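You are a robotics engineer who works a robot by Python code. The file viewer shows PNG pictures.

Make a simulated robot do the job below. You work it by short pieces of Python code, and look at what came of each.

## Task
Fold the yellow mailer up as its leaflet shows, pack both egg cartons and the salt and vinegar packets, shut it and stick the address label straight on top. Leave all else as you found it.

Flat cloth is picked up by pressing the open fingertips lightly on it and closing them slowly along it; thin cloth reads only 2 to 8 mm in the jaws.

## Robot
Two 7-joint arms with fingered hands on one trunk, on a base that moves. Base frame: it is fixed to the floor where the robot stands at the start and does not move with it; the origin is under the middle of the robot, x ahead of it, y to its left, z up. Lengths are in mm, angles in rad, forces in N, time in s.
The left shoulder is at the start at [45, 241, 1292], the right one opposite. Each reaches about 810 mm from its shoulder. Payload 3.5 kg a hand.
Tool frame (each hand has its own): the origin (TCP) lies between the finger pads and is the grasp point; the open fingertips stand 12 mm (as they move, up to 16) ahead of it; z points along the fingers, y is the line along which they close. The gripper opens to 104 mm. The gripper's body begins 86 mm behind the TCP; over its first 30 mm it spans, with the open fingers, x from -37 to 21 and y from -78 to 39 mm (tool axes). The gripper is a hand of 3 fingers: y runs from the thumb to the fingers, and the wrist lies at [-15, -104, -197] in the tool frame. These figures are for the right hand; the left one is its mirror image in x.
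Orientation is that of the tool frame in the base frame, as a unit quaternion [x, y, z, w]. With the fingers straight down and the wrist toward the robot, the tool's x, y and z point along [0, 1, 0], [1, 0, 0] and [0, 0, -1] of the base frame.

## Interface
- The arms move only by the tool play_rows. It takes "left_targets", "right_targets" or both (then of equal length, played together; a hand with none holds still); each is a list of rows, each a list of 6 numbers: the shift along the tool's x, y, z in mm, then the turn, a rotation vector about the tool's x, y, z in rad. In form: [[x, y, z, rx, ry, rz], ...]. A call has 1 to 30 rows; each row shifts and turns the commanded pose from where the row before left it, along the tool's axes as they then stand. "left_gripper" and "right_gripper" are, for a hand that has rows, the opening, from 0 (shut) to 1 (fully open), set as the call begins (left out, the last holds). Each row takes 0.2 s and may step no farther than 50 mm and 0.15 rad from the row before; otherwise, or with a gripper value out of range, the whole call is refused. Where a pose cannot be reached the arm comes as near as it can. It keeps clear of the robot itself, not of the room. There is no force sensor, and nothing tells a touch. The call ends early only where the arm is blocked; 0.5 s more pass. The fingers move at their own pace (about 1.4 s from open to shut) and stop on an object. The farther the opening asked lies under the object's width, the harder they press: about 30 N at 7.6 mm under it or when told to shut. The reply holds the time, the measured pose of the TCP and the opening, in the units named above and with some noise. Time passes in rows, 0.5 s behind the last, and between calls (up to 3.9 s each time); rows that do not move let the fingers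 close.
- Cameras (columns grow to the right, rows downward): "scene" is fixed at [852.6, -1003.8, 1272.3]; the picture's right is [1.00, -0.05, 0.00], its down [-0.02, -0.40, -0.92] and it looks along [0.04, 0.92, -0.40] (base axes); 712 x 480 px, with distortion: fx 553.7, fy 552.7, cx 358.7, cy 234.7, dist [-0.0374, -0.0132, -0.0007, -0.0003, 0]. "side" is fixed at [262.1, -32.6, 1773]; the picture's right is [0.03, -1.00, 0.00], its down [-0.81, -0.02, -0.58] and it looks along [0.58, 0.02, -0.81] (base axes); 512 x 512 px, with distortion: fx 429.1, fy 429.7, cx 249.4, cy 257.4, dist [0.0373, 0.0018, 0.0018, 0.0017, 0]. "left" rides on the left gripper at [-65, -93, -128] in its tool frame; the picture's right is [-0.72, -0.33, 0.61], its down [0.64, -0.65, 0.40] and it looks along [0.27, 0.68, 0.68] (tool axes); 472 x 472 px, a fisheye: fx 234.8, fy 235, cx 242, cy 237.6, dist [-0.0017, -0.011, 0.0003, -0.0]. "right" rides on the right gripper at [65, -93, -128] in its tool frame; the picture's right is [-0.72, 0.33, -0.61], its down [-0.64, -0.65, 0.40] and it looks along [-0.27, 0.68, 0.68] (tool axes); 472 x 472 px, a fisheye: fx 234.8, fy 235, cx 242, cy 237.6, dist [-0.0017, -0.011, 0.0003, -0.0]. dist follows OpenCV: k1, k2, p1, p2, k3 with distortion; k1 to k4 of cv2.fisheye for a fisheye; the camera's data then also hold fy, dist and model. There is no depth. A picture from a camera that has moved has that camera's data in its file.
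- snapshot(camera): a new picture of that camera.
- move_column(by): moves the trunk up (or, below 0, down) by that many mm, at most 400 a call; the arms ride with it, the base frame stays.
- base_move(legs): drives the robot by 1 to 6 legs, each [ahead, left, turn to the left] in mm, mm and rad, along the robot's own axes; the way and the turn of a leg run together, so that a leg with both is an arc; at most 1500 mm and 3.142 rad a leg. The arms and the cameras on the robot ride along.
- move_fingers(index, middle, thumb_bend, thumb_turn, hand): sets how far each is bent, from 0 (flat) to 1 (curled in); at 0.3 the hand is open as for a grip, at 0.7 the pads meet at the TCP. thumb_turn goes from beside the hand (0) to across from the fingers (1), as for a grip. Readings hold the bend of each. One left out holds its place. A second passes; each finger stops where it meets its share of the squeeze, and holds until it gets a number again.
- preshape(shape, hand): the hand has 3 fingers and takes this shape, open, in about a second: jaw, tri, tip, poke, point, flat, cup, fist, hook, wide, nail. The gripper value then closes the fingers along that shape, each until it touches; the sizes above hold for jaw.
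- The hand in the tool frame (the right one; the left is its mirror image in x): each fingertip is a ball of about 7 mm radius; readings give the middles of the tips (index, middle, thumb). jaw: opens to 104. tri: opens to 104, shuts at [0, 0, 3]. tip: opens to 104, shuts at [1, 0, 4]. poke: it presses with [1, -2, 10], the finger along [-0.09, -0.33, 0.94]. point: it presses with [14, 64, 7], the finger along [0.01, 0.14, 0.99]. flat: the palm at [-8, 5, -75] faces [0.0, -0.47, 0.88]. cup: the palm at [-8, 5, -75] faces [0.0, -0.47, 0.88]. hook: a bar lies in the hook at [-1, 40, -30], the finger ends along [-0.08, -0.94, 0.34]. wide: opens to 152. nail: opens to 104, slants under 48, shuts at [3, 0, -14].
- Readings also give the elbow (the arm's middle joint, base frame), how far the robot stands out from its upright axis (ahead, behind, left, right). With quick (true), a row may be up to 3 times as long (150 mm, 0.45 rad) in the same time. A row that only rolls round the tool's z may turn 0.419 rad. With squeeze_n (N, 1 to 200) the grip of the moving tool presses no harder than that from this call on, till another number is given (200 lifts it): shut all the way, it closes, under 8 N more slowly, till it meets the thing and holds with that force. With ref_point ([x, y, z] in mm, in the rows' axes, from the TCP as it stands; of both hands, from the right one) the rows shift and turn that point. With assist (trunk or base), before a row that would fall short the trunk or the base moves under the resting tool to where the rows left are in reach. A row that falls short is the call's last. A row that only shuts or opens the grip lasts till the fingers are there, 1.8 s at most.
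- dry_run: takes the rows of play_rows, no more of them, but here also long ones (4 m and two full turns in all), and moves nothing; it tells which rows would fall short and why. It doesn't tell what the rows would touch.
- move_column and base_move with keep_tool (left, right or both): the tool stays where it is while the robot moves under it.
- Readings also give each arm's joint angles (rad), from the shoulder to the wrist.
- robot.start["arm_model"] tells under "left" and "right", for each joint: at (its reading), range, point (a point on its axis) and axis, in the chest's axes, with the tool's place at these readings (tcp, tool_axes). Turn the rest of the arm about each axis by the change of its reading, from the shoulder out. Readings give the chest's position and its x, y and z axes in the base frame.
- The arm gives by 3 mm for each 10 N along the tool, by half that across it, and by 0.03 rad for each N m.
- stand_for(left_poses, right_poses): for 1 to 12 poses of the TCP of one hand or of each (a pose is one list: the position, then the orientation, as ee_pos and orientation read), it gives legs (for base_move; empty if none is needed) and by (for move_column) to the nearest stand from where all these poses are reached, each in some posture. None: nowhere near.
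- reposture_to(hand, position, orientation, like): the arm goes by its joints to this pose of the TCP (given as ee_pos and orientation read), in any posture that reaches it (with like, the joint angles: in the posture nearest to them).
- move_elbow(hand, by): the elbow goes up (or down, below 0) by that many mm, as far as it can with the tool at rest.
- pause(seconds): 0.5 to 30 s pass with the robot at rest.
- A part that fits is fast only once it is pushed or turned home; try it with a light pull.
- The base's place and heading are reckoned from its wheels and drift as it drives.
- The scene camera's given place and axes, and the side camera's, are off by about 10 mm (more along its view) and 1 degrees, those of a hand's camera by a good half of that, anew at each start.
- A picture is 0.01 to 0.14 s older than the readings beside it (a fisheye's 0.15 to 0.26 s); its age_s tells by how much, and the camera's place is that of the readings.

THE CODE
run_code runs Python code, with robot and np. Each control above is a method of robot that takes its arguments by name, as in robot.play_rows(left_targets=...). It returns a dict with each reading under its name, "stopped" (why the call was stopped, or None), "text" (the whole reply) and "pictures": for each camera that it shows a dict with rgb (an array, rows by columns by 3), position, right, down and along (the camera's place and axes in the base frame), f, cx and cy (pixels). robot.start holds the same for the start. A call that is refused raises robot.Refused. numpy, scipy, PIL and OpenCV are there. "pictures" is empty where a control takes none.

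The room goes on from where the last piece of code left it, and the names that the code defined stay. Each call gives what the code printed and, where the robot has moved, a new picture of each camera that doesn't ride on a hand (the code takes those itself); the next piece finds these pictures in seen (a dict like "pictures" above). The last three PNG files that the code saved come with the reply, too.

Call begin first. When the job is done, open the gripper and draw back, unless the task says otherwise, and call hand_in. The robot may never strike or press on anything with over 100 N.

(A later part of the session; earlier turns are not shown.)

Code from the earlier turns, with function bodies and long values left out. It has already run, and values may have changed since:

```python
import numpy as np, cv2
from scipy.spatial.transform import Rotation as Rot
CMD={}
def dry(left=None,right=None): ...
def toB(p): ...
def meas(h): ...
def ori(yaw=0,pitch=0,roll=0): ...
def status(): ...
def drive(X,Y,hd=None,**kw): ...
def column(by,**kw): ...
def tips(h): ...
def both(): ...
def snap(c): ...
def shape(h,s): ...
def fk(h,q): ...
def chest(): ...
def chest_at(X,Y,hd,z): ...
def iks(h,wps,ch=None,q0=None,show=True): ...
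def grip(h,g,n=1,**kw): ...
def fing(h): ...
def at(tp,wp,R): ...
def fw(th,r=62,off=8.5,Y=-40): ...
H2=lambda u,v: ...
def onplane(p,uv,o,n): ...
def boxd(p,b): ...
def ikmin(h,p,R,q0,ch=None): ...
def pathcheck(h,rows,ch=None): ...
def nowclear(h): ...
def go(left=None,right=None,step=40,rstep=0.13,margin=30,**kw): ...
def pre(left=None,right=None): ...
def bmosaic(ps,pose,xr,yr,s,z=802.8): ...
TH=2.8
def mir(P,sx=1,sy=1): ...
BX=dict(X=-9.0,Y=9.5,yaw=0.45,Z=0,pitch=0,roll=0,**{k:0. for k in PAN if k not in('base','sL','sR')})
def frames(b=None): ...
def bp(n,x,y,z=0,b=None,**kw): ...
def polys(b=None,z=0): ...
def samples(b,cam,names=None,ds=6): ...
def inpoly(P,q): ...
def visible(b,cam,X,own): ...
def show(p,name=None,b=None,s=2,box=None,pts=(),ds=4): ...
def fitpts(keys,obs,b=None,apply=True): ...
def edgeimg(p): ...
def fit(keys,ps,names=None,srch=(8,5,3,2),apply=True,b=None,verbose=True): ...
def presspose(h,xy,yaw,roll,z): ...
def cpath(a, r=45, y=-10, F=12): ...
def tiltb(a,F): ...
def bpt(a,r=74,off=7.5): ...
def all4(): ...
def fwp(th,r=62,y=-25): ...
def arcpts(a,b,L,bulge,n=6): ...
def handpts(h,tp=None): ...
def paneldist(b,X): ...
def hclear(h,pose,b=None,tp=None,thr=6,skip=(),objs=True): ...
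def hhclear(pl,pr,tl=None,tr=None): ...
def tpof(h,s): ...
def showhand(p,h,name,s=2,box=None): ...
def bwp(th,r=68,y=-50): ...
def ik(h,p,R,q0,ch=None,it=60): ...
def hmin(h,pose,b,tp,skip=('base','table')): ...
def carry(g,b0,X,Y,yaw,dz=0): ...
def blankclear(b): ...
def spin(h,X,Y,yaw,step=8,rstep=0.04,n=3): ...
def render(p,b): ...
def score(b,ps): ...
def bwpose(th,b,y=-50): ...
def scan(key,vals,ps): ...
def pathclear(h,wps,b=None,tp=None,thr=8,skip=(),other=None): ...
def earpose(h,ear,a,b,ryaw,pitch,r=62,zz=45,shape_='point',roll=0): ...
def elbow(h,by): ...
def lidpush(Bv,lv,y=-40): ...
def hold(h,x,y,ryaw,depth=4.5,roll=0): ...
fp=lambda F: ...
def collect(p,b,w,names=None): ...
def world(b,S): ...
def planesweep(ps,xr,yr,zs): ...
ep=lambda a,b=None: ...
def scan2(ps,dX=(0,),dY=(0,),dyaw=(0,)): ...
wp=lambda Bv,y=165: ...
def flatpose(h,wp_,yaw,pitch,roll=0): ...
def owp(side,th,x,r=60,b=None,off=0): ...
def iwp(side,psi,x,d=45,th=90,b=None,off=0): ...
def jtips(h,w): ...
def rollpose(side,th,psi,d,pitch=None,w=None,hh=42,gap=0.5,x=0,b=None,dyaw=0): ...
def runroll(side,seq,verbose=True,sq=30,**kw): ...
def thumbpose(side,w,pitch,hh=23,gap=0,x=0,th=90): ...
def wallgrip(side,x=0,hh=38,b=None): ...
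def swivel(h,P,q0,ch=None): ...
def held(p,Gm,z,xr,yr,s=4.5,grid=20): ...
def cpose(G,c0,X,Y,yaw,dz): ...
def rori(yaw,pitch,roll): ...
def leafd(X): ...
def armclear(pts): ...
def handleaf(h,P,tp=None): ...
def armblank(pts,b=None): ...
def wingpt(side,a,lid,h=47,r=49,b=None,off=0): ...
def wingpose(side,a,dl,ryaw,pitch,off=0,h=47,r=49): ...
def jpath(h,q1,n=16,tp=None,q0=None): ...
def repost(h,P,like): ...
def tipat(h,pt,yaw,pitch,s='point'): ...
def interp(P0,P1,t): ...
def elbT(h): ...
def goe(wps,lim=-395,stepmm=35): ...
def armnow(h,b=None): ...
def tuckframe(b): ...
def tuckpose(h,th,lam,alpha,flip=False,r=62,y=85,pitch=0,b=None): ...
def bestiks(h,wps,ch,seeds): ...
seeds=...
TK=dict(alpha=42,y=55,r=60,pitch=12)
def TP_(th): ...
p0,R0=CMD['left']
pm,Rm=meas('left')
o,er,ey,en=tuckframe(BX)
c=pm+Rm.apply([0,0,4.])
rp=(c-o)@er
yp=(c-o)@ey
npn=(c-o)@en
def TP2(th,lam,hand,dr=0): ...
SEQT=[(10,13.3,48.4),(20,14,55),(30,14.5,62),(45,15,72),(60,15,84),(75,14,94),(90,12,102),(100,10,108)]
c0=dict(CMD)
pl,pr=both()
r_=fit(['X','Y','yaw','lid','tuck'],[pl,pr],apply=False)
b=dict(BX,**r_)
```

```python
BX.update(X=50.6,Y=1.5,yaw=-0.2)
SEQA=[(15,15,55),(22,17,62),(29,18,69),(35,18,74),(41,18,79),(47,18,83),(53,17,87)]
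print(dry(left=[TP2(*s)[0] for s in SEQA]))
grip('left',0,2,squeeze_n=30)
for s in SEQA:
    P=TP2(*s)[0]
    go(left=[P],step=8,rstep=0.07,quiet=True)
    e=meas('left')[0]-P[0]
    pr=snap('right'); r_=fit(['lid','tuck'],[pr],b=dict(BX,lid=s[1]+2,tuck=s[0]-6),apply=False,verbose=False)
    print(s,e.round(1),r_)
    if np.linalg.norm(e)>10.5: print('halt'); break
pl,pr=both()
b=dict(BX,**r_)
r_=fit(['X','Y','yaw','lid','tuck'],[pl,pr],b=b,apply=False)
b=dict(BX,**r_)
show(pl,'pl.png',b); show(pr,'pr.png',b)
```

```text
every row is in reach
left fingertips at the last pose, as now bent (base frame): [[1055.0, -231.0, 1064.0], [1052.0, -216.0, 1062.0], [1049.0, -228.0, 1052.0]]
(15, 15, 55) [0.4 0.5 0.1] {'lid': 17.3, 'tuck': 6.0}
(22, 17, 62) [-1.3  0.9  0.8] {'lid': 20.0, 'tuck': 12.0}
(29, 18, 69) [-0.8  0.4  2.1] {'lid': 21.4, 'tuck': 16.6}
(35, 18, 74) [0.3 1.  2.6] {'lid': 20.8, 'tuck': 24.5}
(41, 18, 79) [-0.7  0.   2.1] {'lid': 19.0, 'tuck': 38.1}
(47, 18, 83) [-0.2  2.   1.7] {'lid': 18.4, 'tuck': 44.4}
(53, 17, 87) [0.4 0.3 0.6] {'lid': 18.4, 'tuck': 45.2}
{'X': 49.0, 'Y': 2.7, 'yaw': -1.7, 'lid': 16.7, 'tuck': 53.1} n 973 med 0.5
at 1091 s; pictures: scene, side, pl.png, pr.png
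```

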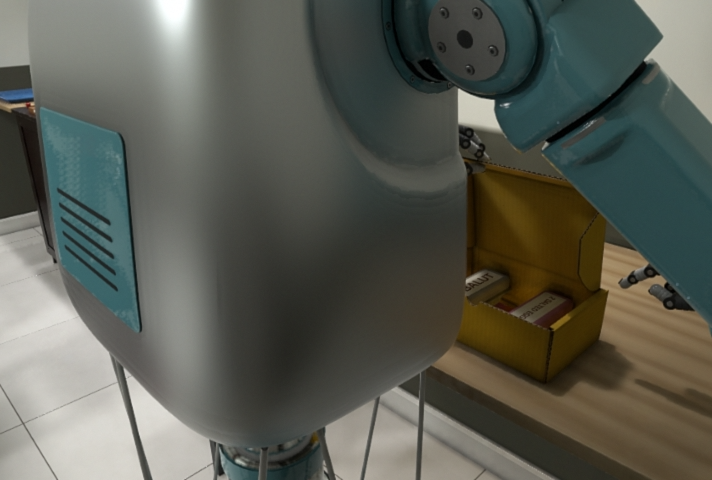

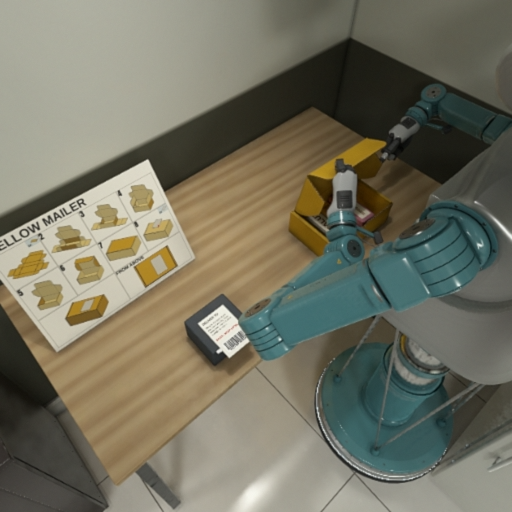

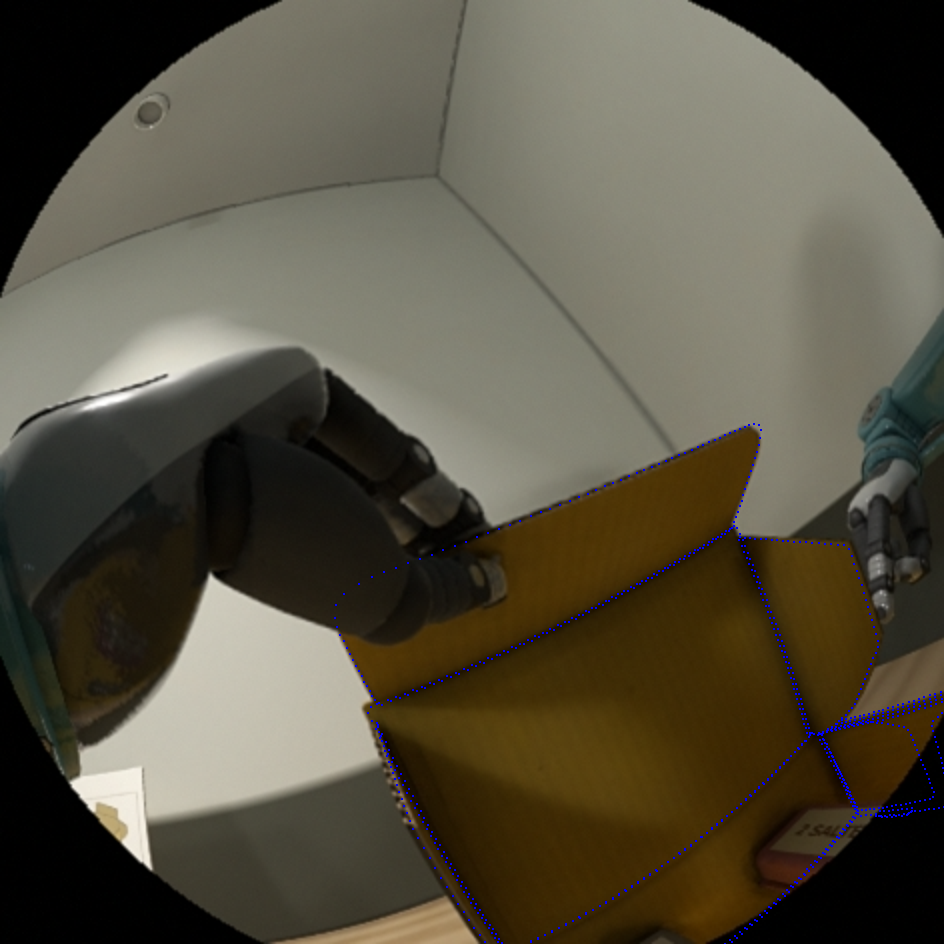

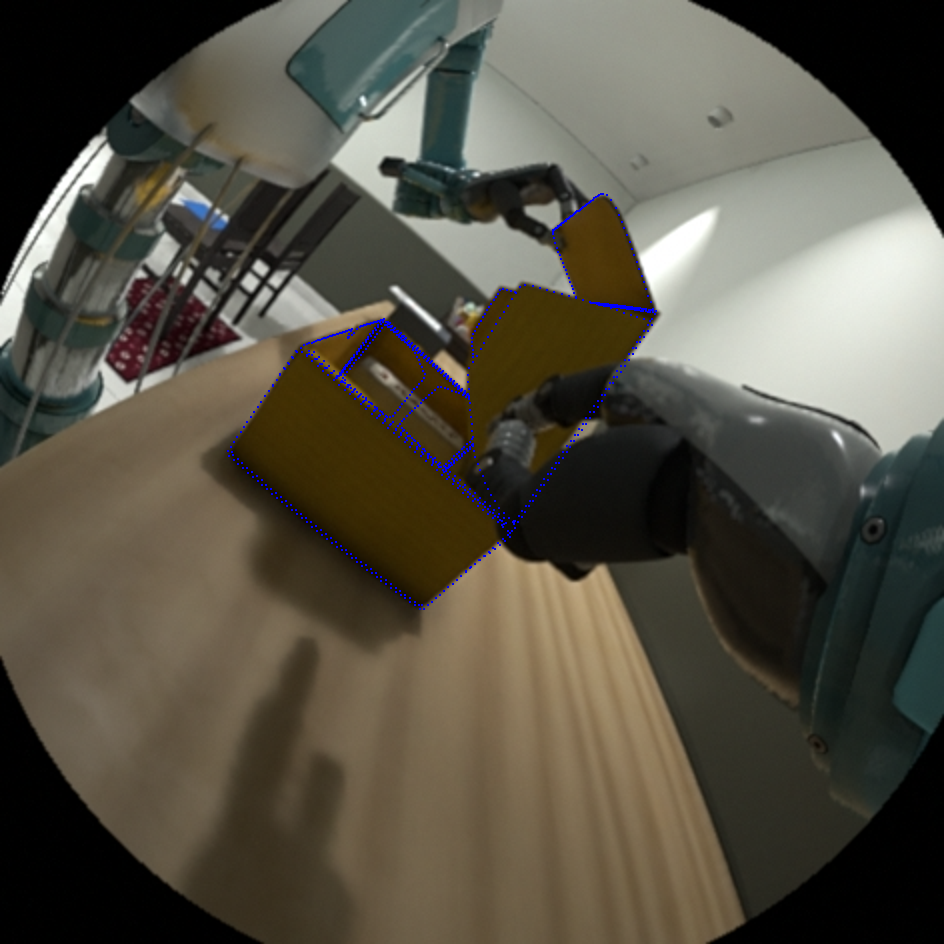

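```python
BX.update(X=49.3,Y=2.5,yaw=-1.3)
SEQB=[(62,16,91),(75,15,98),(88,13,104),(100,12,110)]
W=[TP2(*s) for s in SEQB]
for P,b in W[-2:]: print(P[0].round(),hclear('left',P,b,jtips('left',3),25,skip=('tuck',)))
rr=iks('left',[w[0] for w in W],show=False); print([armclear(r[2]) for r in rr])
go(left=[w[0] for w in W],check=True,step=10,rstep=0.09)
pl1,pr1=both()
go(left=[TP2(*s)[0] for s in [(88,13,102),(76,13,90),(70,13,83)]],check=True,step=10,rstep=0.09)
r_=fit(['X','Y','yaw','lid','tuck'],[pl1,pr1],b=W[-1][1],apply=False)
show(pr1,'pr1.png',dict(BX,**r_))
pl,pr=both()
r_=fit(['X','Y','yaw','lid','tuck'],[pl,pr],b=dict(BX,lid=13,tuck=70),apply=False)
b=dict(BX,**r_)
show(pl,'pl.png',b); show(pr,'pr.png',b); status()
```

```text
[  47.   61. 1030.] 
[  52.   61. 1019.] thumb~wL:24
[(93.87808436673402, 'label'), (84.18316444043205, 'label'), (77.26291977752979, 'label'), (71.20135704253516, 'label')]
left at [  52.4   63.2 1019.2] err [-0.1  2.2  0.4] rot [-0.008 -0.005 -0.005] w 0.0
left at [  49.7   62.5 1049.6] err [ 1.9  1.3 -0.8] rot [-0.005 -0.005  0.001] w 0.0
{'X': 49.6, 'Y': 4.4, 'yaw': -2.7, 'lid': 12.0, 'tuck': 101.6} n 896 med 0.49
{'X': 48.8, 'Y': 5.4, 'yaw': -2.4, 'lid': 12.6, 'tuck': 72.1} n 995 med 0.54
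t 1096.7 robot -355 63 -0.0 chest [-321.   65. 1273.]
left [  50.    62.7 1049.6] z [ 0.66 -0.67 -0.33] y [ 0.33 -0.14  0.93] w 0.0 elb [-164.  488. 1073.] q [0.686, 0.744, -1.513, 2.122, -1.47, -0.824, 2.19]
right [  79.3 -217.3  901.2] z [ 0.01  0.49 -0.87] y [0.02 0.87 0.49] w 0.0 elb [-182. -363. 1064.] q [0.475, 0.691, -0.243, 1.162, 1.878, -1.592, -1.658]
at 1097 s; pictures: scene, side, pr1.png, pl.png, pr.png
```

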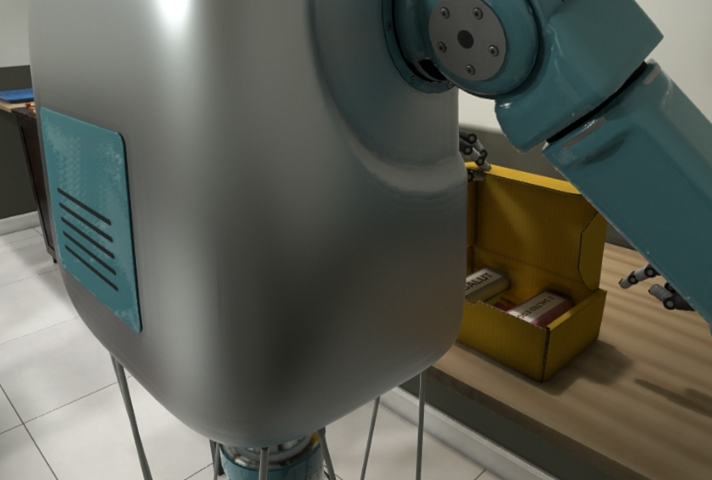

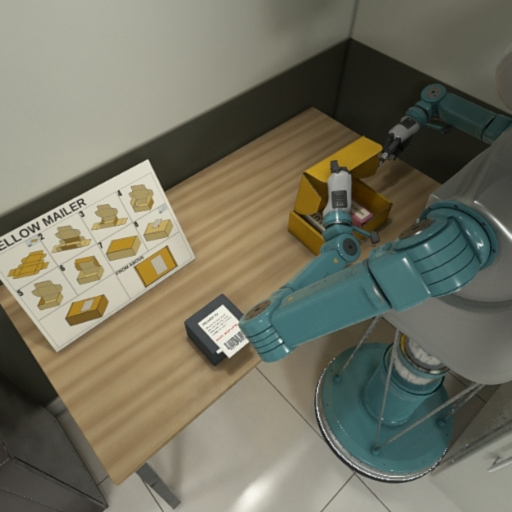

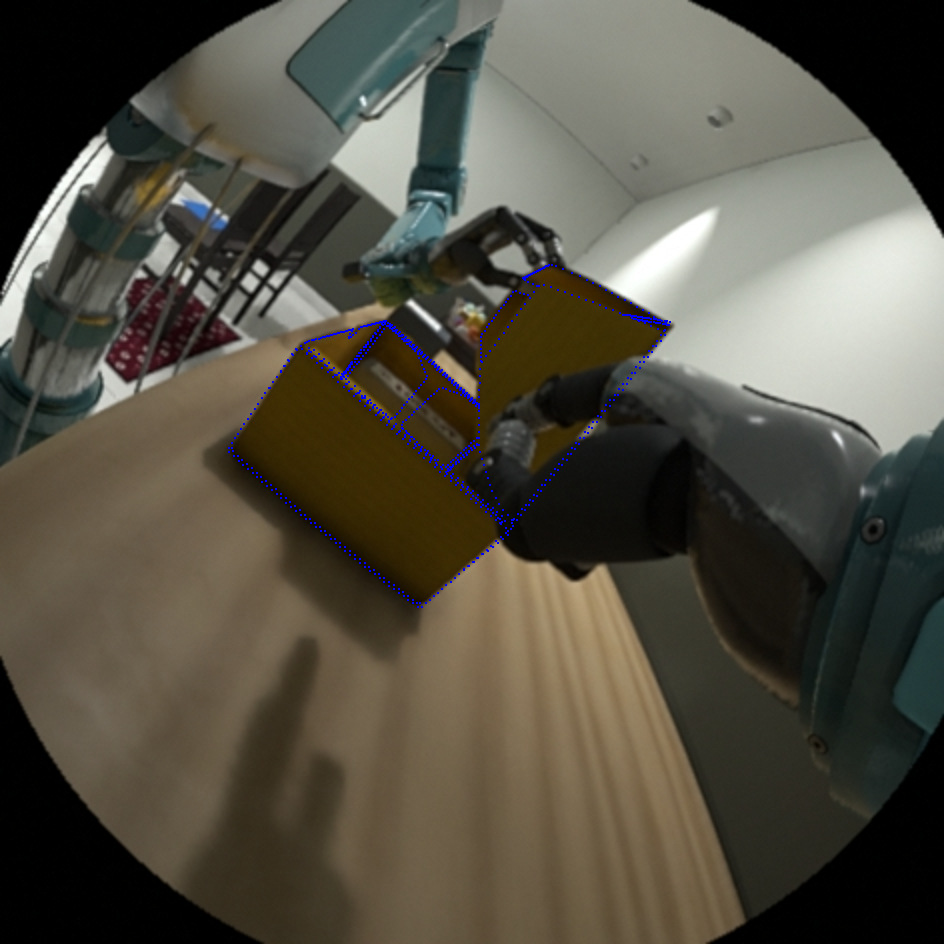

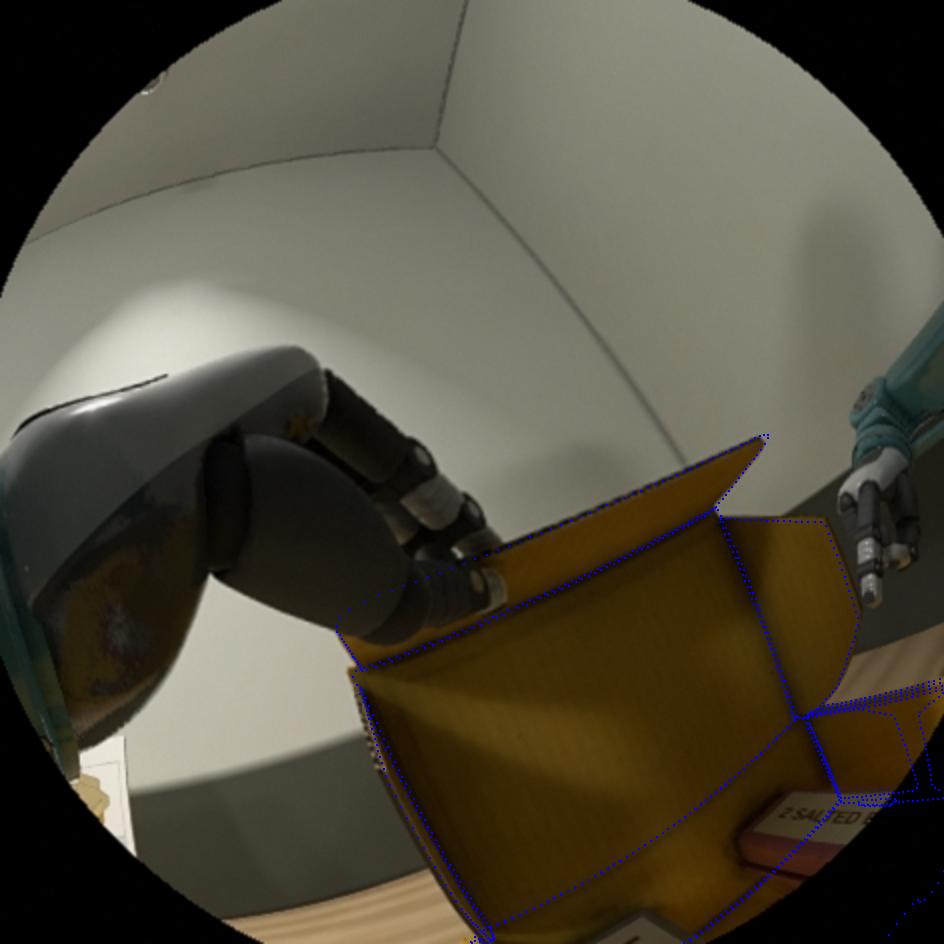

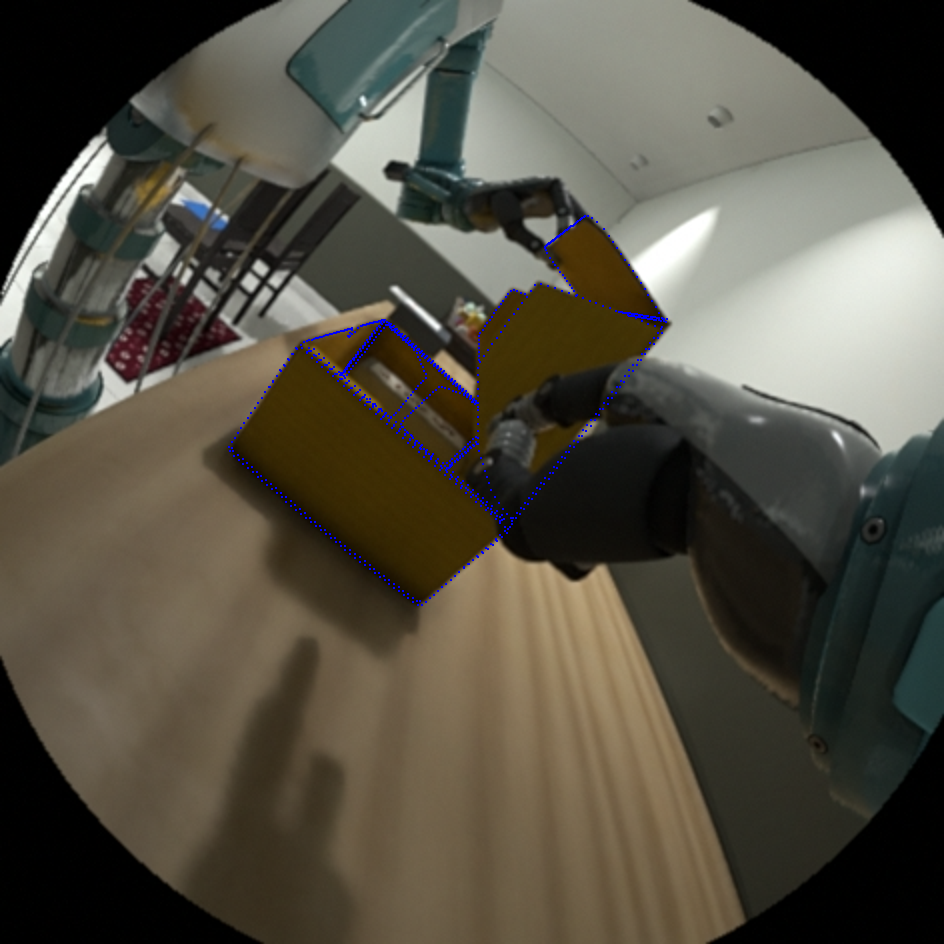

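```python
BX.update(X=49.0,Y=5.0,yaw=-2.5,lid=12.6,tuck=72)
grip('left',0.3,5)
p,R=CMD['left']
W=[(p+R.apply([0,0,-60]),R)]
pathclear('left',W,tp=tpof('left',0.3),thr=20)
go(left=W,check=True,step=15)
pl,pr=both()
r_=fit(['X','Y','yaw','lid','tuck'],[pl,pr],b=dict(BX,lid=9,tuck=66),apply=False)
b=dict(BX,**r_)
show(pl,'pl.png',b); show(pr,'pr.png',b); status()
```

```text
left path: [('thumb_tip~tuck', 10.0), ('middle_tip~tuck', 17.0), ('thumb_d~tuck', 17.0), ('index_tip~tuck', 18.0)] other hand (243, 'thumb_tip', 'index_tip')
left at [   9.1  103.1 1069.9] err [ 0.9  1.7 -1. ] rot [-0.001 -0.002  0.001] w 31.7
{'X': 49.2, 'Y': 5.3, 'yaw': -2.6, 'lid': 8.7, 'tuck': 69.0} n 1071 med 0.63
t 1101.0 robot -355 63 -0.0 chest [-322.   64. 1274.]
left [   9.4  103.2 1069.6] z [ 0.66 -0.67 -0.34] y [ 0.33 -0.15  0.93] w 31.7 elb [-191.  529. 1103.] q [0.653, 0.93, -1.552, 2.316, -1.513, -0.862, 2.182]
right [  79.1 -217.4  900.7] z [ 0.01  0.49 -0.87] y [0.02 0.87 0.49] w 0.0 elb [-182. -363. 1064.] q [0.475, 0.691, -0.243, 1.162, 1.878, -1.592, -1.658]
at 1101 s; pictures: scene, side, pl.png, pr.png
```

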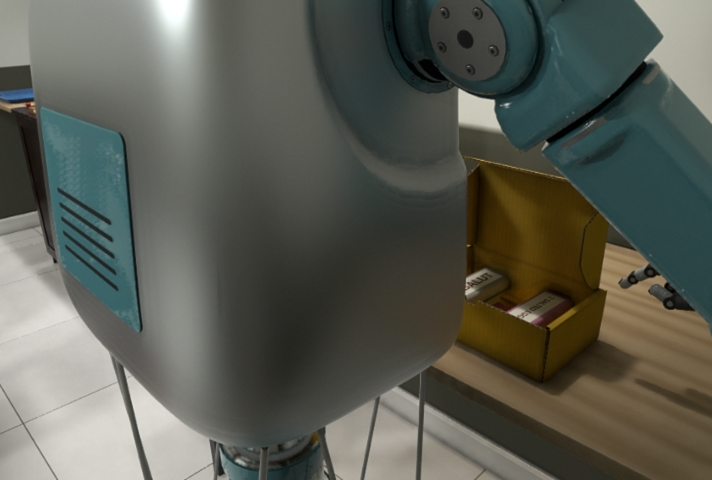

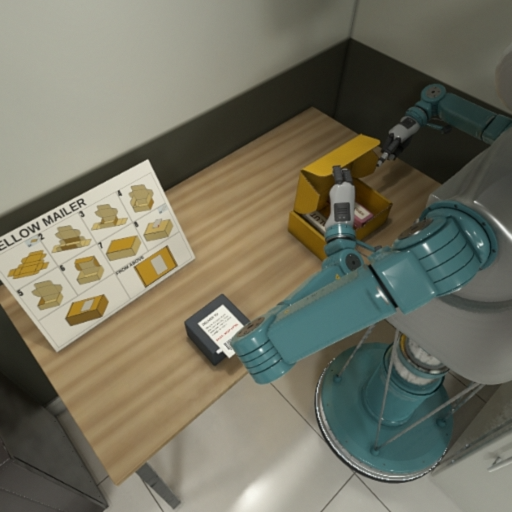

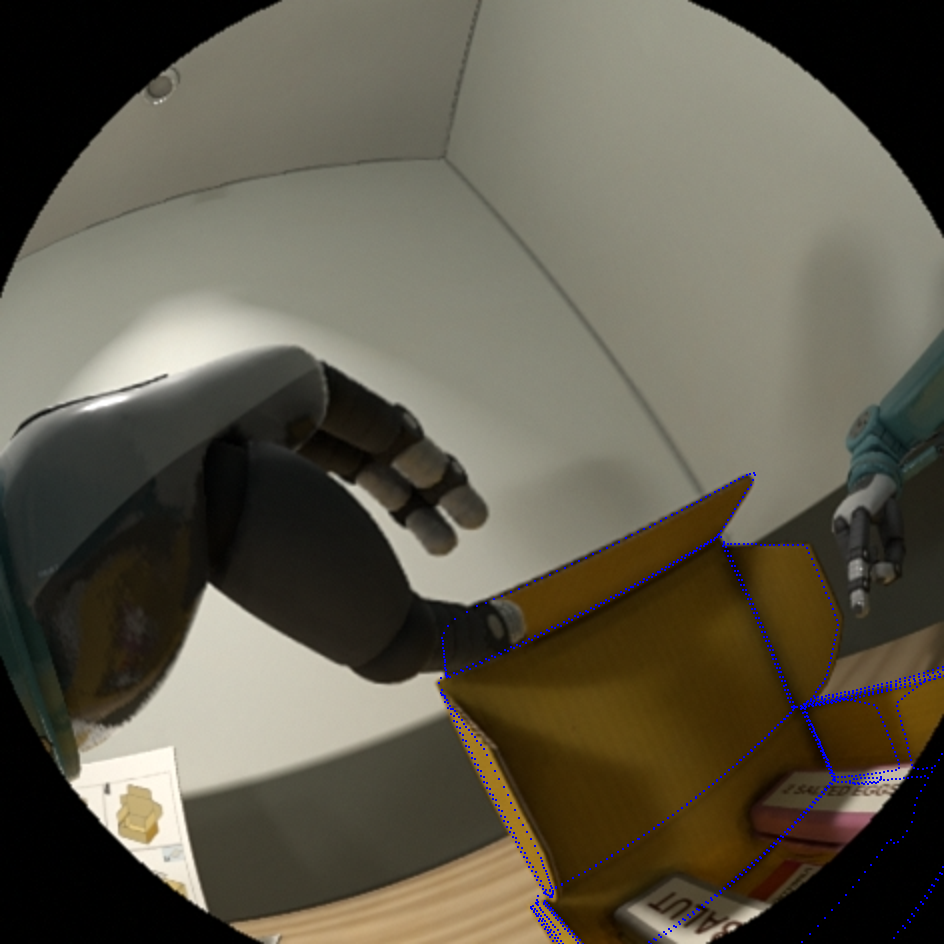

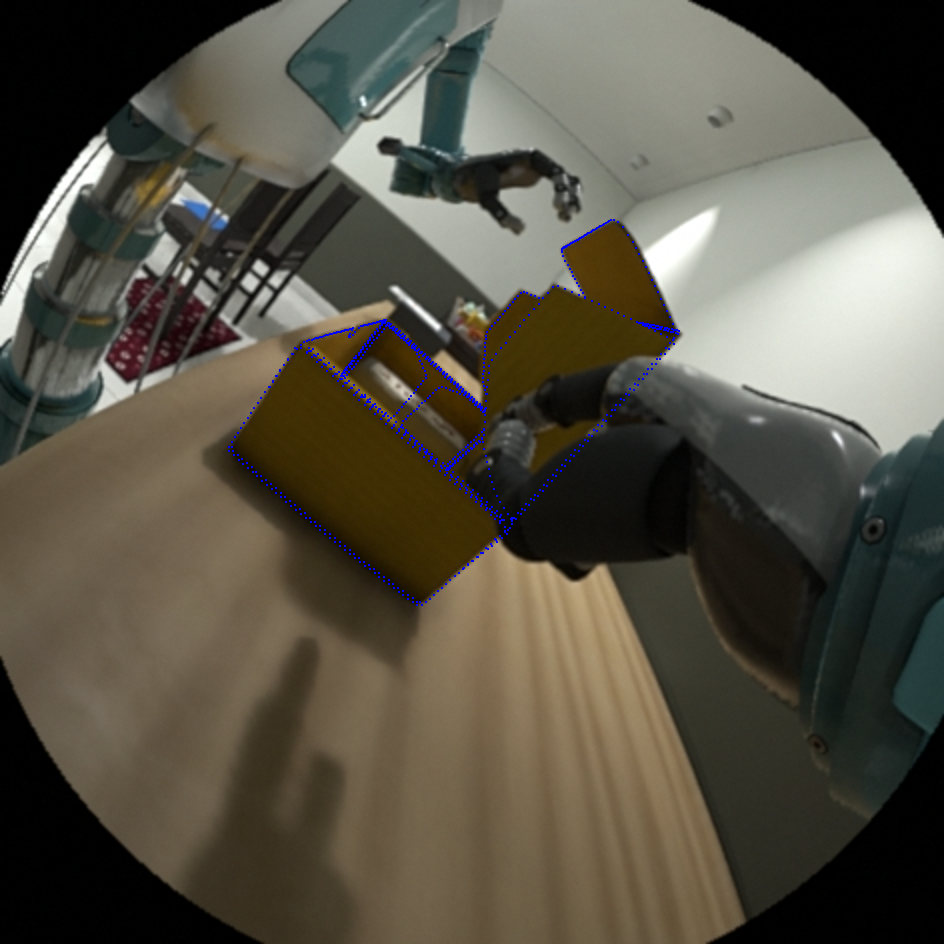

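```python
BX.update(X=49.1,Y=5.2,yaw=-2.5,lid=8.7,tuck=69)
tpL=tpof('left','point'); tpR=tpof('right','point'); print(tpL,tpR)
def Apose(lid,h,y=10,yaw=100,pitch=20,roll=0,off=0,tuck=69):
    b=dict(BX,lid=lid,tuck=tuck)
    w=bp('lid',163+h,y,-TH-7-off,b)
    R=Rot.from_euler('z',BX['yaw'],degrees=True)*rori(-yaw,pitch,roll)
    return at(tpL[0],w,R),b
for lid,h,yaw,pitch,roll in [(9,130,100,15,-10),(9,130,95,10,-20),(9,130,105,20,0),(30,130,95,15,-5),(30,130,90,15,-10),(55,100,90,20,0),(55,60,90,20,0),(55,60,90,20,-10),(55,60,80,20,-10),(70,60,90,20,0),(94,60,90,15,0),(94,130,90,15,0)]:
    P,b=Apose(lid,h,10,yaw,pitch,roll)
    e,rr=bestiks('left',[P],chest_at(-355,63,0,1272),[[1.2,0.9,-1.2,1.5,2.0,-1.0,-0.9]])
    print((lid,h,yaw,pitch,roll),P[0].round(),'err',round(e),rr[0][0].round(1),'wr',rr[0][2][5].round(),armclear(rr[0][2]),hclear('left',P,b,tpL,14))
```

```text
[[-13.1  63.5   0.1]
 [ 10.1  -6.6 -57.8]
 [-17.7  31.8 -27.4]] [[ 13.1  63.5   0.1]
 [-10.1  -6.6 -57.8]
 [ 17.7  31.8 -27.4]]
(9, 130, 100, 15, -10) [154.  69. 997.] err 0 [ 1.3  0.1 -1.1  0.8  1.9 -1.5 -1.3] wr [ 229.  208. 1155.] (206.90861622832864, 'leaflet') index_tip~lid:-0 index_d~lid:3 thumb_tip~lid:7 thumb_d~lid:8 index~lid:8 thumb_tip~tuck:10 index~tuck:10 thumb~lid:10 index_d~tuck:10 thumb_d~tuck:12
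(9, 130, 95, 10, -20) [ 148.   73. 1001.] err 0 [ 1.3  0.1 -1.1  0.6  1.9 -1.5 -1.1] wr [ 239.  199. 1161.] (209.46371943969618, 'leaflet') index_tip~lid:-0 index_d~lid:5 thumb_d~lid:8 thumb_tip~lid:8 thumb~lid:9 thumb_tip~tuck:10 thumb_d~tuck:10 index~lid:11 thumb~tuck:11 index_d~tuck:12 index~tuck:13
(9, 130, 105, 20, 0) [161.  65. 994.] err 0 [ 1.2  0.2 -1.   0.8  1.9 -1.4 -1.5] wr [ 226.  218. 1143.] (198.04031062293802, 'leaflet') index_tip~lid:-0 index_d~lid:2 index~lid:5 index~tuck:7 thumb_tip~lid:7 index_d~tuck:9 thumb_d~lid:9 thumb_tip~tuck:11 thumb~lid:13
(30, 130, 95, 15, -5) [104.  73. 988.] err 0 [ 1.1  0.4 -1.1  1.4  1.8 -1.2 -1. ] wr [ 153.  220. 1150.] (187.6958126200078, 'label') index_tip~lid:-0 index_d~lid:6 thumb_d~lid:7 thumb~lid:8 thumb_tip~lid:9 thumb_tip~tuck:12 thumb_d~tuck:12 index_d~tuck:13 index~lid:13 thumb~tuck:13
(30, 130, 90, 15, -10) [ 97.  75. 987.] err 0 [ 1.1  0.4 -1.1  1.4  1.8 -1.2 -0.9] wr [ 147.  224. 1146.] (184.07621332657556, 'label') index_tip~lid:0 thumb~lid:4 thumb_d~lid:4 index_d~lid:6 thumb_tip~lid:7 thumb~tuck:9 thumb_d~tuck:9 thumb_tip~tuck:10 index_d~tuck:14
(55, 100, 90, 20, 0) [ 77.  74. 933.] err 0 [ 0.9  0.5 -1.1  1.5  1.8 -0.9 -1. ] wr [ 100.  239. 1083.] (137.68609427533832, 'printer') index_tip~lid:0 thumb~lid:2 thumb_d~lid:4 index_d~lid:8 thumb_tip~lid:9 thumb~wL:12
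(55, 60, 90, 20, 0) [108.  72. 908.] err 0 [ 0.9  0.4 -1.   1.3  1.8 -1.  -1.2] wr [ 131.  237. 1057.] (125.55329562007378, 'printer') index_tip~lid:-0 thumb~lid:2 thumb_d~lid:4 index_d~lid:8 thumb_tip~lid:9 thumb~wL:12
(55, 60, 90, 20, -10) [105.  73. 906.] err 0 [ 0.9  0.3 -1.   1.2  1.8 -1.1 -1.1] wr [ 153.  236. 1051.] (127.53134106857729, 'printer') index_tip~lid:-0 thumb~lid:4 thumb_d~lid:6 index_d~lid:9 thumb_tip~lid:11 thumb~wL:14
(55, 60, 80, 20, -10) [ 94.  74. 906.] err 0 [ 0.9  0.5 -1.1  1.4  1.8 -0.9 -0.9] wr [ 113.  243. 1051.] (119.33398632896626, 'printer') thumb~lid:-3 index_tip~lid:-0 thumb_d~lid:0 thumb~wL:6 thumb_tip~lid:7 index_d~lid:9
(70, 60, 90, 20, 0) [ 98.  73. 896.] err 0 [ 0.9  0.4 -1.1  1.3  1.8 -1.  -1.2] wr [ 121.  238. 1045.] (117.22040550407104, 'printer') index_tip~lid:0 thumb~lid:4 thumb_d~lid:6 index_d~lid:10 thumb_tip~lid:12
(94, 60, 90, 15, 0) [ 90.  75. 877.] err 0 [ 0.9  0.4 -1.2  1.4  1.7 -0.9 -1.1] wr [ 112.  226. 1041.] (121.2841697831418, 'printer') index_tip~lid:0 index_d~lid:10 thumb~lid:12 thumb_d~lid:13
(94, 130, 90, 15, 0) [ 20.  78. 877.] err 0 [ 0.9  0.6 -1.3  1.7  1.6 -0.8 -0.9] wr [  42.  229. 1041.] (119.37545770637357, 'printer') index_tip~lid:-0 index_d~lid:10 thumb~lid:12 thumb_d~lid:13
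at 1101 s; pictures: none, as the robot has not moved
```

```python
ASEQ=[(9,130,106,10,-12),(20,130,106,10,-12),(35,125,106,10,-14),(45,110,106,10,-14),(55,80,106,10,-14),(55,60,106,10,-14),(70,60,104,10,-10),(82,70,102,10,-6),(94,80,100,10,0)]
for lid,h,yaw,pitch,roll in ASEQ:
    P,b=Apose(lid,h,10,yaw,pitch,roll)
    out=[]
    for st in [(-355,63,1272),(-320,63,1240)]:
        e,rr=bestiks('left',[P],chest_at(st[0],st[1],0,st[2]),[[1.2,0.9,-1.2,1.5,2.0,-1.0,-0.9]]); out.append((round(e),rr[0][0][3].round(2)))
    print((lid,h),P[0].round(),out,'wr',rr[0][2][5].round(),armclear(rr[0][2]),hclear('left',P,b,tpL,16))
def Bpose(lid,tuck,r,y=-10,yaw=55,pitch=20,off=0):
    b=dict(BX,lid=lid,tuck=tuck)
    w=bp('tuck',318+r,y,-TH-7-off,b)
    return at(tpR[0],w,ori(BX['yaw']+yaw,pitch)),b
def Bstop(z=40,y=-10,yaw=55,pitch=22,off=0):
    w=bp('F',-79-z,y,-TH-7-off)
    return at(tpR[0],w,ori(BX['yaw']+yaw,pitch))
P=Bstop(); print(P[0]+P[1].apply(tpR[0]))
for lid in [9,35,45,55,60]:
    print(lid,hclear('right',P,dict(BX,lid=lid),tpR,30))
for lid,tk,r in [(56,69,60),(56,85,60),(56,104,60),(64,104,55),(70,104,45)]:
    P,b=Bpose(lid,tk,r); A_=Apose(lid,60,10,106,10,-14)[0]
    e,rr=bestiks('right',[P],chest_at(-320,63,0,1240),seeds['right'])
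    print((lid,tk),(P[0]+P[1].apply(tpR[0])).round(),'tip',bp('tuck',395,0,-TH,b).round(1),round(e),rr[0][2][5].round(),rr[0][2][3].round(),hclear('right',P,b,tpR,16),hhclear(A_,P,tpL,tpR))
print('front wall top inner',bp('F',-163,-30,0).round(1),bp('F',-163,30,0).round(1),'hinge',bp('B',163,0,0).round(1))
```

```text
(9, 130) [ 161.   68. 1002.] [(73, np.float64(0.42)), (0, np.float64(0.9))] wr [ 253.  181. 1171.] (218.55631954110896, 'leaflet') index_tip~lid:-0 index_d~lid:4 index~lid:9 index_d~tuck:10 index~tuck:11 thumb_tip~lid:12 thumb_tip~tuck:13 thumb_d~lid:14
(20, 130) [136.  69. 999.] [(0, np.float64(0.73)), (0, np.float64(1.11))] wr [ 228.  182. 1168.] (210.22078930564413, 'printer') index_tip~lid:-0 index_d~lid:6 index_d~tuck:13 index~lid:13 index~tuck:15 thumb_tip~lid:16
(35, 125) [106.  70. 983.] [(0, np.float64(0.94)), (0, np.float64(1.26))] wr [ 204.  182. 1150.] (191.11981607030148, 'printer') index_tip~lid:0 index_d~lid:8
(45, 110) [ 98.  70. 960.] [(0, np.float64(0.97)), (0, np.float64(1.28))] wr [ 196.  182. 1127.] (177.6235857241229, 'printer') index_tip~lid:0 index_d~lid:10
(55, 80) [107.  70. 928.] [(0, np.float64(0.79)), (0, np.float64(1.17))] wr [ 205.  182. 1095.] (168.71441600247755, 'printer') index_tip~lid:-0 index_d~lid:10
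(55, 60) [122.  69. 916.] [(0, np.float64(0.5)), (0, np.float64(1.02))] wr [ 220.  181. 1083.] (170.78882797038824, 'printer') index_tip~lid:-0 index_d~lid:10
(70, 60) [111.  71. 904.] [(0, np.float64(0.84)), (0, np.float64(1.21))] wr [ 194.  189. 1075.] (151.35462316266842, 'printer') index_tip~lid:0 index_d~lid:11
(82, 70) [ 95.  72. 896.] [(0, np.float64(1.1)), (0, np.float64(1.4))] wr [ 161.  196. 1069.] (136.5440886592372, 'printer') index_tip~lid:0 index_d~lid:11
(94, 80) [ 81.  73. 883.] [(0, np.float64(1.31)), (0, np.float64(1.57))] wr [ 125.  204. 1059.] (124.08927695791988, 'printer') index_tip~lid:-0 index_d~lid:11
[-40.388  -0.902 840.996]
9 middle~F:-0 index_tip~F:0 index_d~F:0 index~F:2 palm~F:18 index_d~pink:19 index~pink:20 index_tip~pink:22 middle_d~F:23 middle~pink:24 thumb_tip~F:26 middle_tip~F:29
35 middle~F:-0 index_tip~F:0 index_d~F:0 index~F:2 palm~F:18 index_d~pink:19 index~pink:20 index_tip~pink:22 middle_d~F:23 middle~pink:24 thumb_tip~F:26 middle_tip~F:29
45 middle~F:-0 index_tip~F:0 index_d~F:0 index~F:2 palm~F:18 index_d~pink:19 index~pink:20 index_tip~pink:22 middle_d~F:23 middle~pink:24 thumb_tip~F:26 middle_tip~F:29
55 middle~F:-0 index_tip~F:0 index_d~F:0 index~F:2 palm~F:18 index_d~pink:19 index~pink:20 index_tip~pink:22 middle_d~F:23 middle~pink:24 palm~tuck:25 thumb_tip~F:26 middle_tip~F:29
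60 middle~F:-0 index_tip~F:0 index_d~F:0 index~F:2 palm~tuck:9 middle~tuck:15 palm~F:18 index_d~pink:19 index~tuck:19 index~pink:20 index_tip~pink:22 middle_d~F:23 middle~pink:24 thumb_tip~F:26 middle_tip~F:29
(56, 69) [-45.  -1. 957.] tip [-55.1   9.7 941.8] 136 [-147. -217. 1040.] [-377. -376. 1033.] index_tip~tuck:0 index_d~tuck:9 (126, 'index_tip', 'index_tip')
(56, 85) [-36.  -1. 942.] tip [-41.8   9.2 925. ] 84 [-142. -208. 1042.] [-370. -368. 1023.] index_tip~tuck:-0 index_d~tuck:8 (115, 'index_tip', 'index_tip')
(56, 104) [-21.  -2. 929.] tip [-20.9   8.3 910.6] 27 [-132. -201. 1048.] [-358. -362. 1013.] index_tip~tuck:-0 index_d~tuck:5 index~tuck:12 middle~tuck:15 (100, 'index_tip', 'index_tip')
(64, 104) [-24.  -2. 912.] tip [-22.9   8.3 888.8] 0 [-139. -198. 1040.] [-368. -356. 1012.] index_tip~tuck:0 index_d~tuck:3 index~tuck:9 middle~tuck:11 (98, 'index_tip', 'index_tip')
(70, 104) [-24.  -2. 905.] tip [-22.4   8.3 872.4] 0 [-139. -198. 1033.] [-370. -354. 1011.] index_tip~tuck:-0 index_d~tuck:2 index~tuck:7 middle~tuck:8 middle~lid:10 index_tip~F:15 (95, 'index_tip', 'index_tip')
front wall top inner [-33.4 -21.2 885.4] [-30.8  38.7 885.4] hinge [132.3   1.6 885.3]
at 1101 s; pictures: none, as the robot has not moved
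```

```python
def RB_(yaw,pitch,roll): return Rot.from_euler('z',BX['yaw'],degrees=True)*Rot.from_euler('y',-roll,degrees=True)*ori(yaw,pitch)
def Bpose(lid,tuck,r,y=-10,yaw=55,pitch=20,roll=0,off=0):
    b=dict(BX,lid=lid,tuck=tuck)
    w=bp('tuck',318+r,y,-TH-7-off,b)
    return at(tpR[0],w,RB_(yaw,pitch,roll)),b
def Bstop(z=55,y=-10,yaw=55,pitch=22,roll=0,off=0):
    w=bp('F',-79-z,y,-TH-7-off)
    return at(tpR[0],w,RB_(yaw,pitch,roll))
A0=Apose(9,130,10,103,14,-11)[0]; A1=Apose(60,60,10,103,14,-11)[0]
for st in [(-330,130,1250),(-335,160,1250),(-320,160,1250),(-320,190,1250),(-310,190,1270)]:
    ch=chest_at(st[0],st[1],0,st[2])
    e,rr=bestiks('left',[A0,A1],ch,[[1.2,0.5,-1.2,1.0,2.0,-1.4,-1.2]])
    s='%s A err %d q4 %s |'%(st,e,[round(float(r[0][3]),2) for r in rr])
    for ypr in [(55,25,0),(65,30,0),(45,30,0)]:
        W=[Bstop(55,-10,*ypr),Bpose(56,69,60,-10,*ypr,off=15)[0],Bpose(64,104,55,-10,*ypr)[0]]
        e,rr=bestiks('right',W,ch,seeds['right'])
        s+=' %s e%d q4 %s'%(ypr,e,[round(float(r[0][3]),2) for r in rr])
    print(s)
for ypr in [(55,25,0),(65,30,0),(45,30,0),(55,35,0)]:
    P=Bstop(55,-10,*ypr); print(ypr,'stop',hclear('right',P,dict(BX,lid=45),tpR,18),(P[0]+P[1].apply([-15,-104,-197])).round(),(P[0]+P[1].apply([68,-101,-136])).round())
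    P,b=Bpose(70,104,45,-10,*ypr); print('   in',hclear('right',P,b,tpR,18))
```

```text
(-330, 130, 1250) A err 0 q4 [0.73, 0.92] | (55, 25, 0) e37 q4 [2.16, 2.49, 2.32] (65, 30, 0) e0 q4 [1.99, 2.38, 2.15] (45, 30, 0) e56 q4 [2.15, 2.49, 2.34]
(-335, 160, 1250) A err 0 q4 [0.49, 0.77] | (55, 25, 0) e0 q4 [2.11, 2.49, 2.27] (65, 30, 0) e0 q4 [1.93, 2.31, 2.09] (45, 30, 0) e18 q4 [2.11, 2.49, 2.29]
(-320, 160, 1250) A err 0 q4 [0.73, 0.91] | (55, 25, 0) e12 q4 [2.13, 2.49, 2.29] (65, 30, 0) e0 q4 [1.96, 2.34, 2.12] (45, 30, 0) e30 q4 [2.13, 2.49, 2.31]
(-320, 190, 1250) A err 0 q4 [0.54, 0.78] | (55, 25, 0) e0 q4 [2.08, 2.45, 2.24] (65, 30, 0) e0 q4 [1.9, 2.28, 2.06] (45, 30, 0) e0 q4 [2.08, 2.48, 2.26]
(-310, 190, 1270) A err 0 q4 [0.64, 0.8] | (55, 25, 0) e0 q4 [2.02, 2.41, 2.19] (65, 30, 0) e0 q4 [1.84, 2.24, 2.01] (45, 30, 0) e0 q4 [2.02, 2.43, 2.21]
(55, 25, 0) stop index_tip~F:0 index_d~F:0 middle~F:3 index~F:3 [-162. -205.  964.] [-210. -131.  910.]
   in index_tip~tuck:0 index_d~tuck:3 index~tuck:8 middle~tuck:9 middle~lid:11 index_tip~F:15
(65, 30, 0) stop middle~F:-5 index_d~F:-0 index_tip~F:0 index~F:2 middle_d~F:11 middle_tip~F:16 palm~F:17 [-129. -230.  943.] [-187. -162.  892.]
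   in middle~tuck:-0 index_tip~tuck:-0 index_d~tuck:2 middle~lid:4 index~tuck:6 palm~tuck:11 middle_d~tuck:12 palm~lid:13 index_tip~F:15 thumb~F:17 index~lid:17 thumb_d~F:18
(45, 30, 0) stop index_tip~F:0 index_d~F:2 index~F:6 middle~F:14 [-202. -186.  943.] [-233. -103.  892.]
   in index_tip~tuck:-0 index_d~tuck:4 index~tuck:11 index_tip~F:15
(55, 35, 0) stop index_tip~F:0 index_d~F:1 index~F:5 middle~F:6 [-171. -217.  921.] [-214. -136.  873.]
   in index_tip~tuck:-0 index_d~tuck:4 index~tuck:9 middle~tuck:10 middle~F:14 index_tip~F:15 middle~lid:17 middle_d~F:18
at 1101 s; pictures: none, as the robot has not moved
```

```python
p,R=CMD['left']
RA=Apose(9,130,10,103,14,-11)[0][1]
Rm_=tuckpose('left',30,0,**TK)[0][1]; R0_=tuckpose('left',0,0,**TK)[0][1]
Lw=[(np.array([40,170,1110.]),R),(np.array([110,200,1120.]),Rm_),(np.array([140,200,1120.]),R0_),interp((np.array([140,200,1120.]),R0_),(np.array([150,200,1060.]),RA),0.5),(np.array([150,200,1060.]),RA)]
pathclear('left',Lw,tp=tpof('left',0.3),thr=40)
rr=iks('left',Lw); print([armclear(r[2]) for r in rr]); pre(left=Lw)
```

```text
left path: [('middle_tip~tuck', 35.0), ('thumb_tip~tuck', 39.0)] other hand (293, 'thumb_tip', 'index_d')
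left [  40.  170. 1110.] err 0.0 q [ 0.65  1.19 -1.35  2.37 -1.54 -0.73  2.45] elb [-223.  574. 1159.] wr [-115.  328. 1078.]
left [ 110.  200. 1120.] err 0.0 q [ 1.52  1.23 -1.6   2.23  0.89 -0.41  1.34] elb [-176.  579. 1256.] wr [  -4.  360. 1227.]
left [ 140.  200. 1120.] err 0.0 q [ 1.53  0.99 -1.41  1.82  1.74 -0.88  0.9 ] elb [-114.  541. 1254.] wr [  96.  357. 1273.]
left [ 145.  200. 1090.] err 0.0 q [ 1.18  0.71 -0.93  1.4   1.95 -1.27 -0.29] elb [ -78.  485. 1179.] wr [ 171.  370. 1233.]
left [ 150.  200. 1060.] err 0.0 q [ 1.36  0.47 -1.12  0.96  2.09 -1.64 -1.26] elb [ -31.  419. 1204.] wr [ 235.  331. 1220.]
[(170.0766583136598, 'label'), (292.35895411521085, 'printer'), (290.14829685096055, 'leaflet'), (223.09364362120573, 'leaflet'), (179.85251635001802, 'leaflet')]
left ((153.74736167305048, 'label'), np.float64(7.533518297729892e-12), array([ -27.,  427., 1243.]), array([ 1.54,  0.51, -1.54,  0.96,  2.42, -1.5 , -1.37]))
every row is in reach
at 1101 s; pictures: scene, side
```

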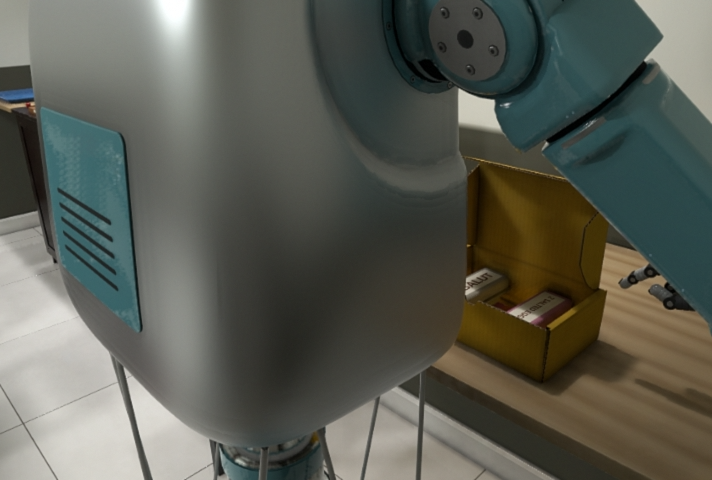

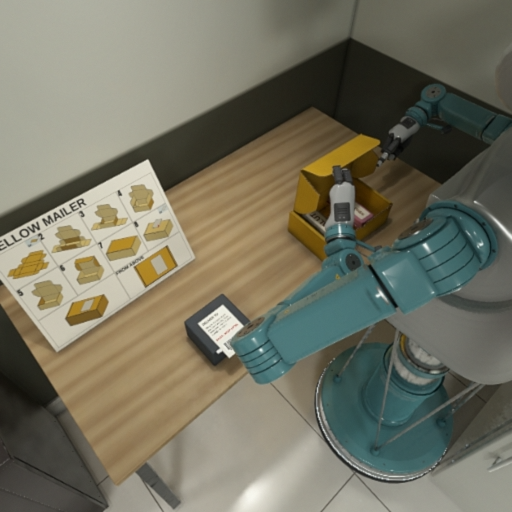

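```python
go(left=Lw,check=True)
shape('left','point')
Rw=[tipat('right',(10,-160,930),80,26)]
pathclear('right',Rw,tp=tpR,thr=40)
goe(Rw)
drive(-335,125,0,keep_tool='both')
status()
Rw=[tipat('right',(-65,-150,925),65,27),tipat('right',(-72,-90,905),55,28)]
pathclear('right',Rw,tp=tpR,thr=40); pre(right=Rw)
```

```text
left at [ 152.7  199.8 1058.7] err [ 2.7 -0.2 -1.3] rot [-0.004 -0.005 -0.006] w 31.7
right path: [] other hand (332, 'index_tip', 'index_d')
right clearance now (59.66228718432609, 'wallR') [-234. -381. 1059.]
right clearance now (51.369244468628835, 'wallR') [-279. -395. 1064.]
[  14.6 -217.6  903.4] [-279. -395. 1064.]
t 1112.8 robot -331 126 0.1 chest [-302.  126. 1275.]
left [ 152.4  201.9 1059.6] z [-0.24 -0.19 -0.95] y [-0.22 -0.95  0.24] w 0.0 elb [  -2.  472. 1234.] q [1.511, 0.461, -1.504, 1.105, 2.36, -1.368, -1.236]
right [  14.9 -217.6  903.3] z [ 0.07  0.43 -0.9 ] y [0.16 0.88 0.44] w 0.0 elb [-274. -347. 1084.] q [-0.026, 0.878, 0.073, 1.492, 1.991, -1.466, -1.627]
right path: [('index_tip~F', 32.0), ('index_tip~eFR', 36.0), ('index_tip~oR', 37.0), ('index_d~F', 38.0), ('index_tip~sR', 39.0), ('index_tip~iR', 39.0)] other hand (339, 'index_tip', 'index_d')
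right ((82.67463301850432, 'wallR'), np.float64(4.698444029016586e-13), array([-453., -276., 1083.]), array([-0.76,  0.53,  0.38,  2.07,  1.84, -0.96, -1.54]))
every row is in reach
at 1113 s; pictures: scene, side
```

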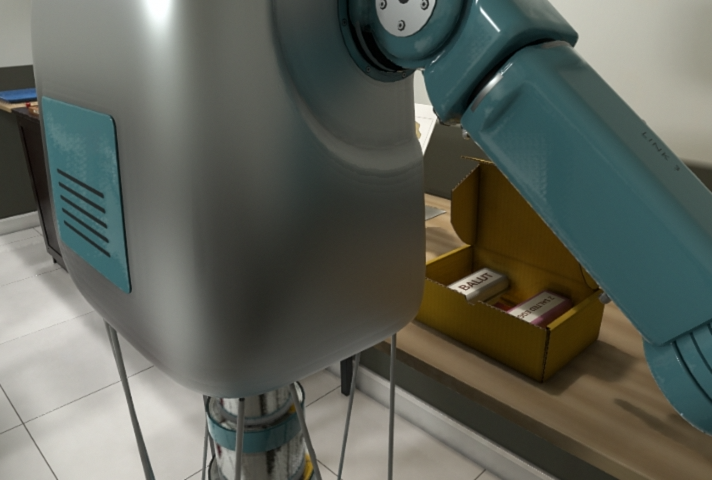

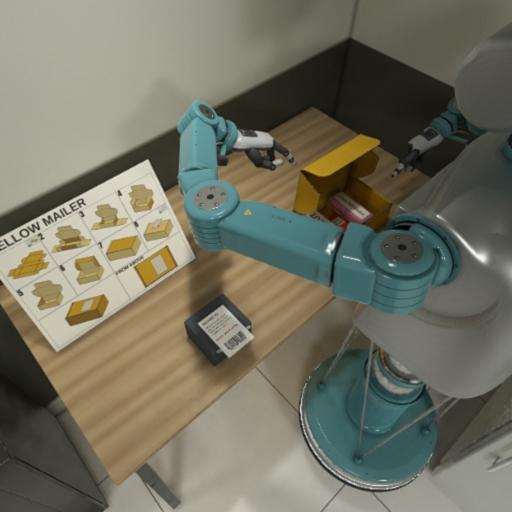

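```python
goe(Rw)
drive(-320,185,0,keep_tool='both')
column(-12,keep_tool='both')
status()
pl,pr=both()
r_=fit(['X','Y','yaw','lid','tuck','F'],[pl,pr],apply=False)
b=dict(BX,**r_)
show(pl,'pl.png',b); show(pr,'pr.png',b)
```

```text
[ -77.2 -207.5  897.1] [-408. -320. 1088.]
[ -94.2 -143.8  875.1] [-455. -272. 1082.]
t 1119.5 robot -316 184 0.2 chest [-289.  183. 1263.]
left [ 152.9  198.6 1060.6] z [-0.24 -0.19 -0.95] y [-0.22 -0.95  0.24] w 0.0 elb [  22.  509. 1228.] q [1.527, 0.37, -1.482, 1.164, 2.318, -1.279, -1.11]
right [ -94.4 -145.7  876.5] z [ 0.27  0.38 -0.88] y [0.51 0.73 0.47] w 0.0 elb [-444. -225. 1081.] q [-0.787, 0.548, 0.564, 1.972, 1.972, -1.129, -1.614]
{'X': 47.0, 'Y': 4.6, 'yaw': -2.2, 'lid': 9.8, 'tuck': 68.5, 'F': 89.0} n 1255 med 0.53
at 1121 s; pictures: scene, side, pl.png, pr.png
```

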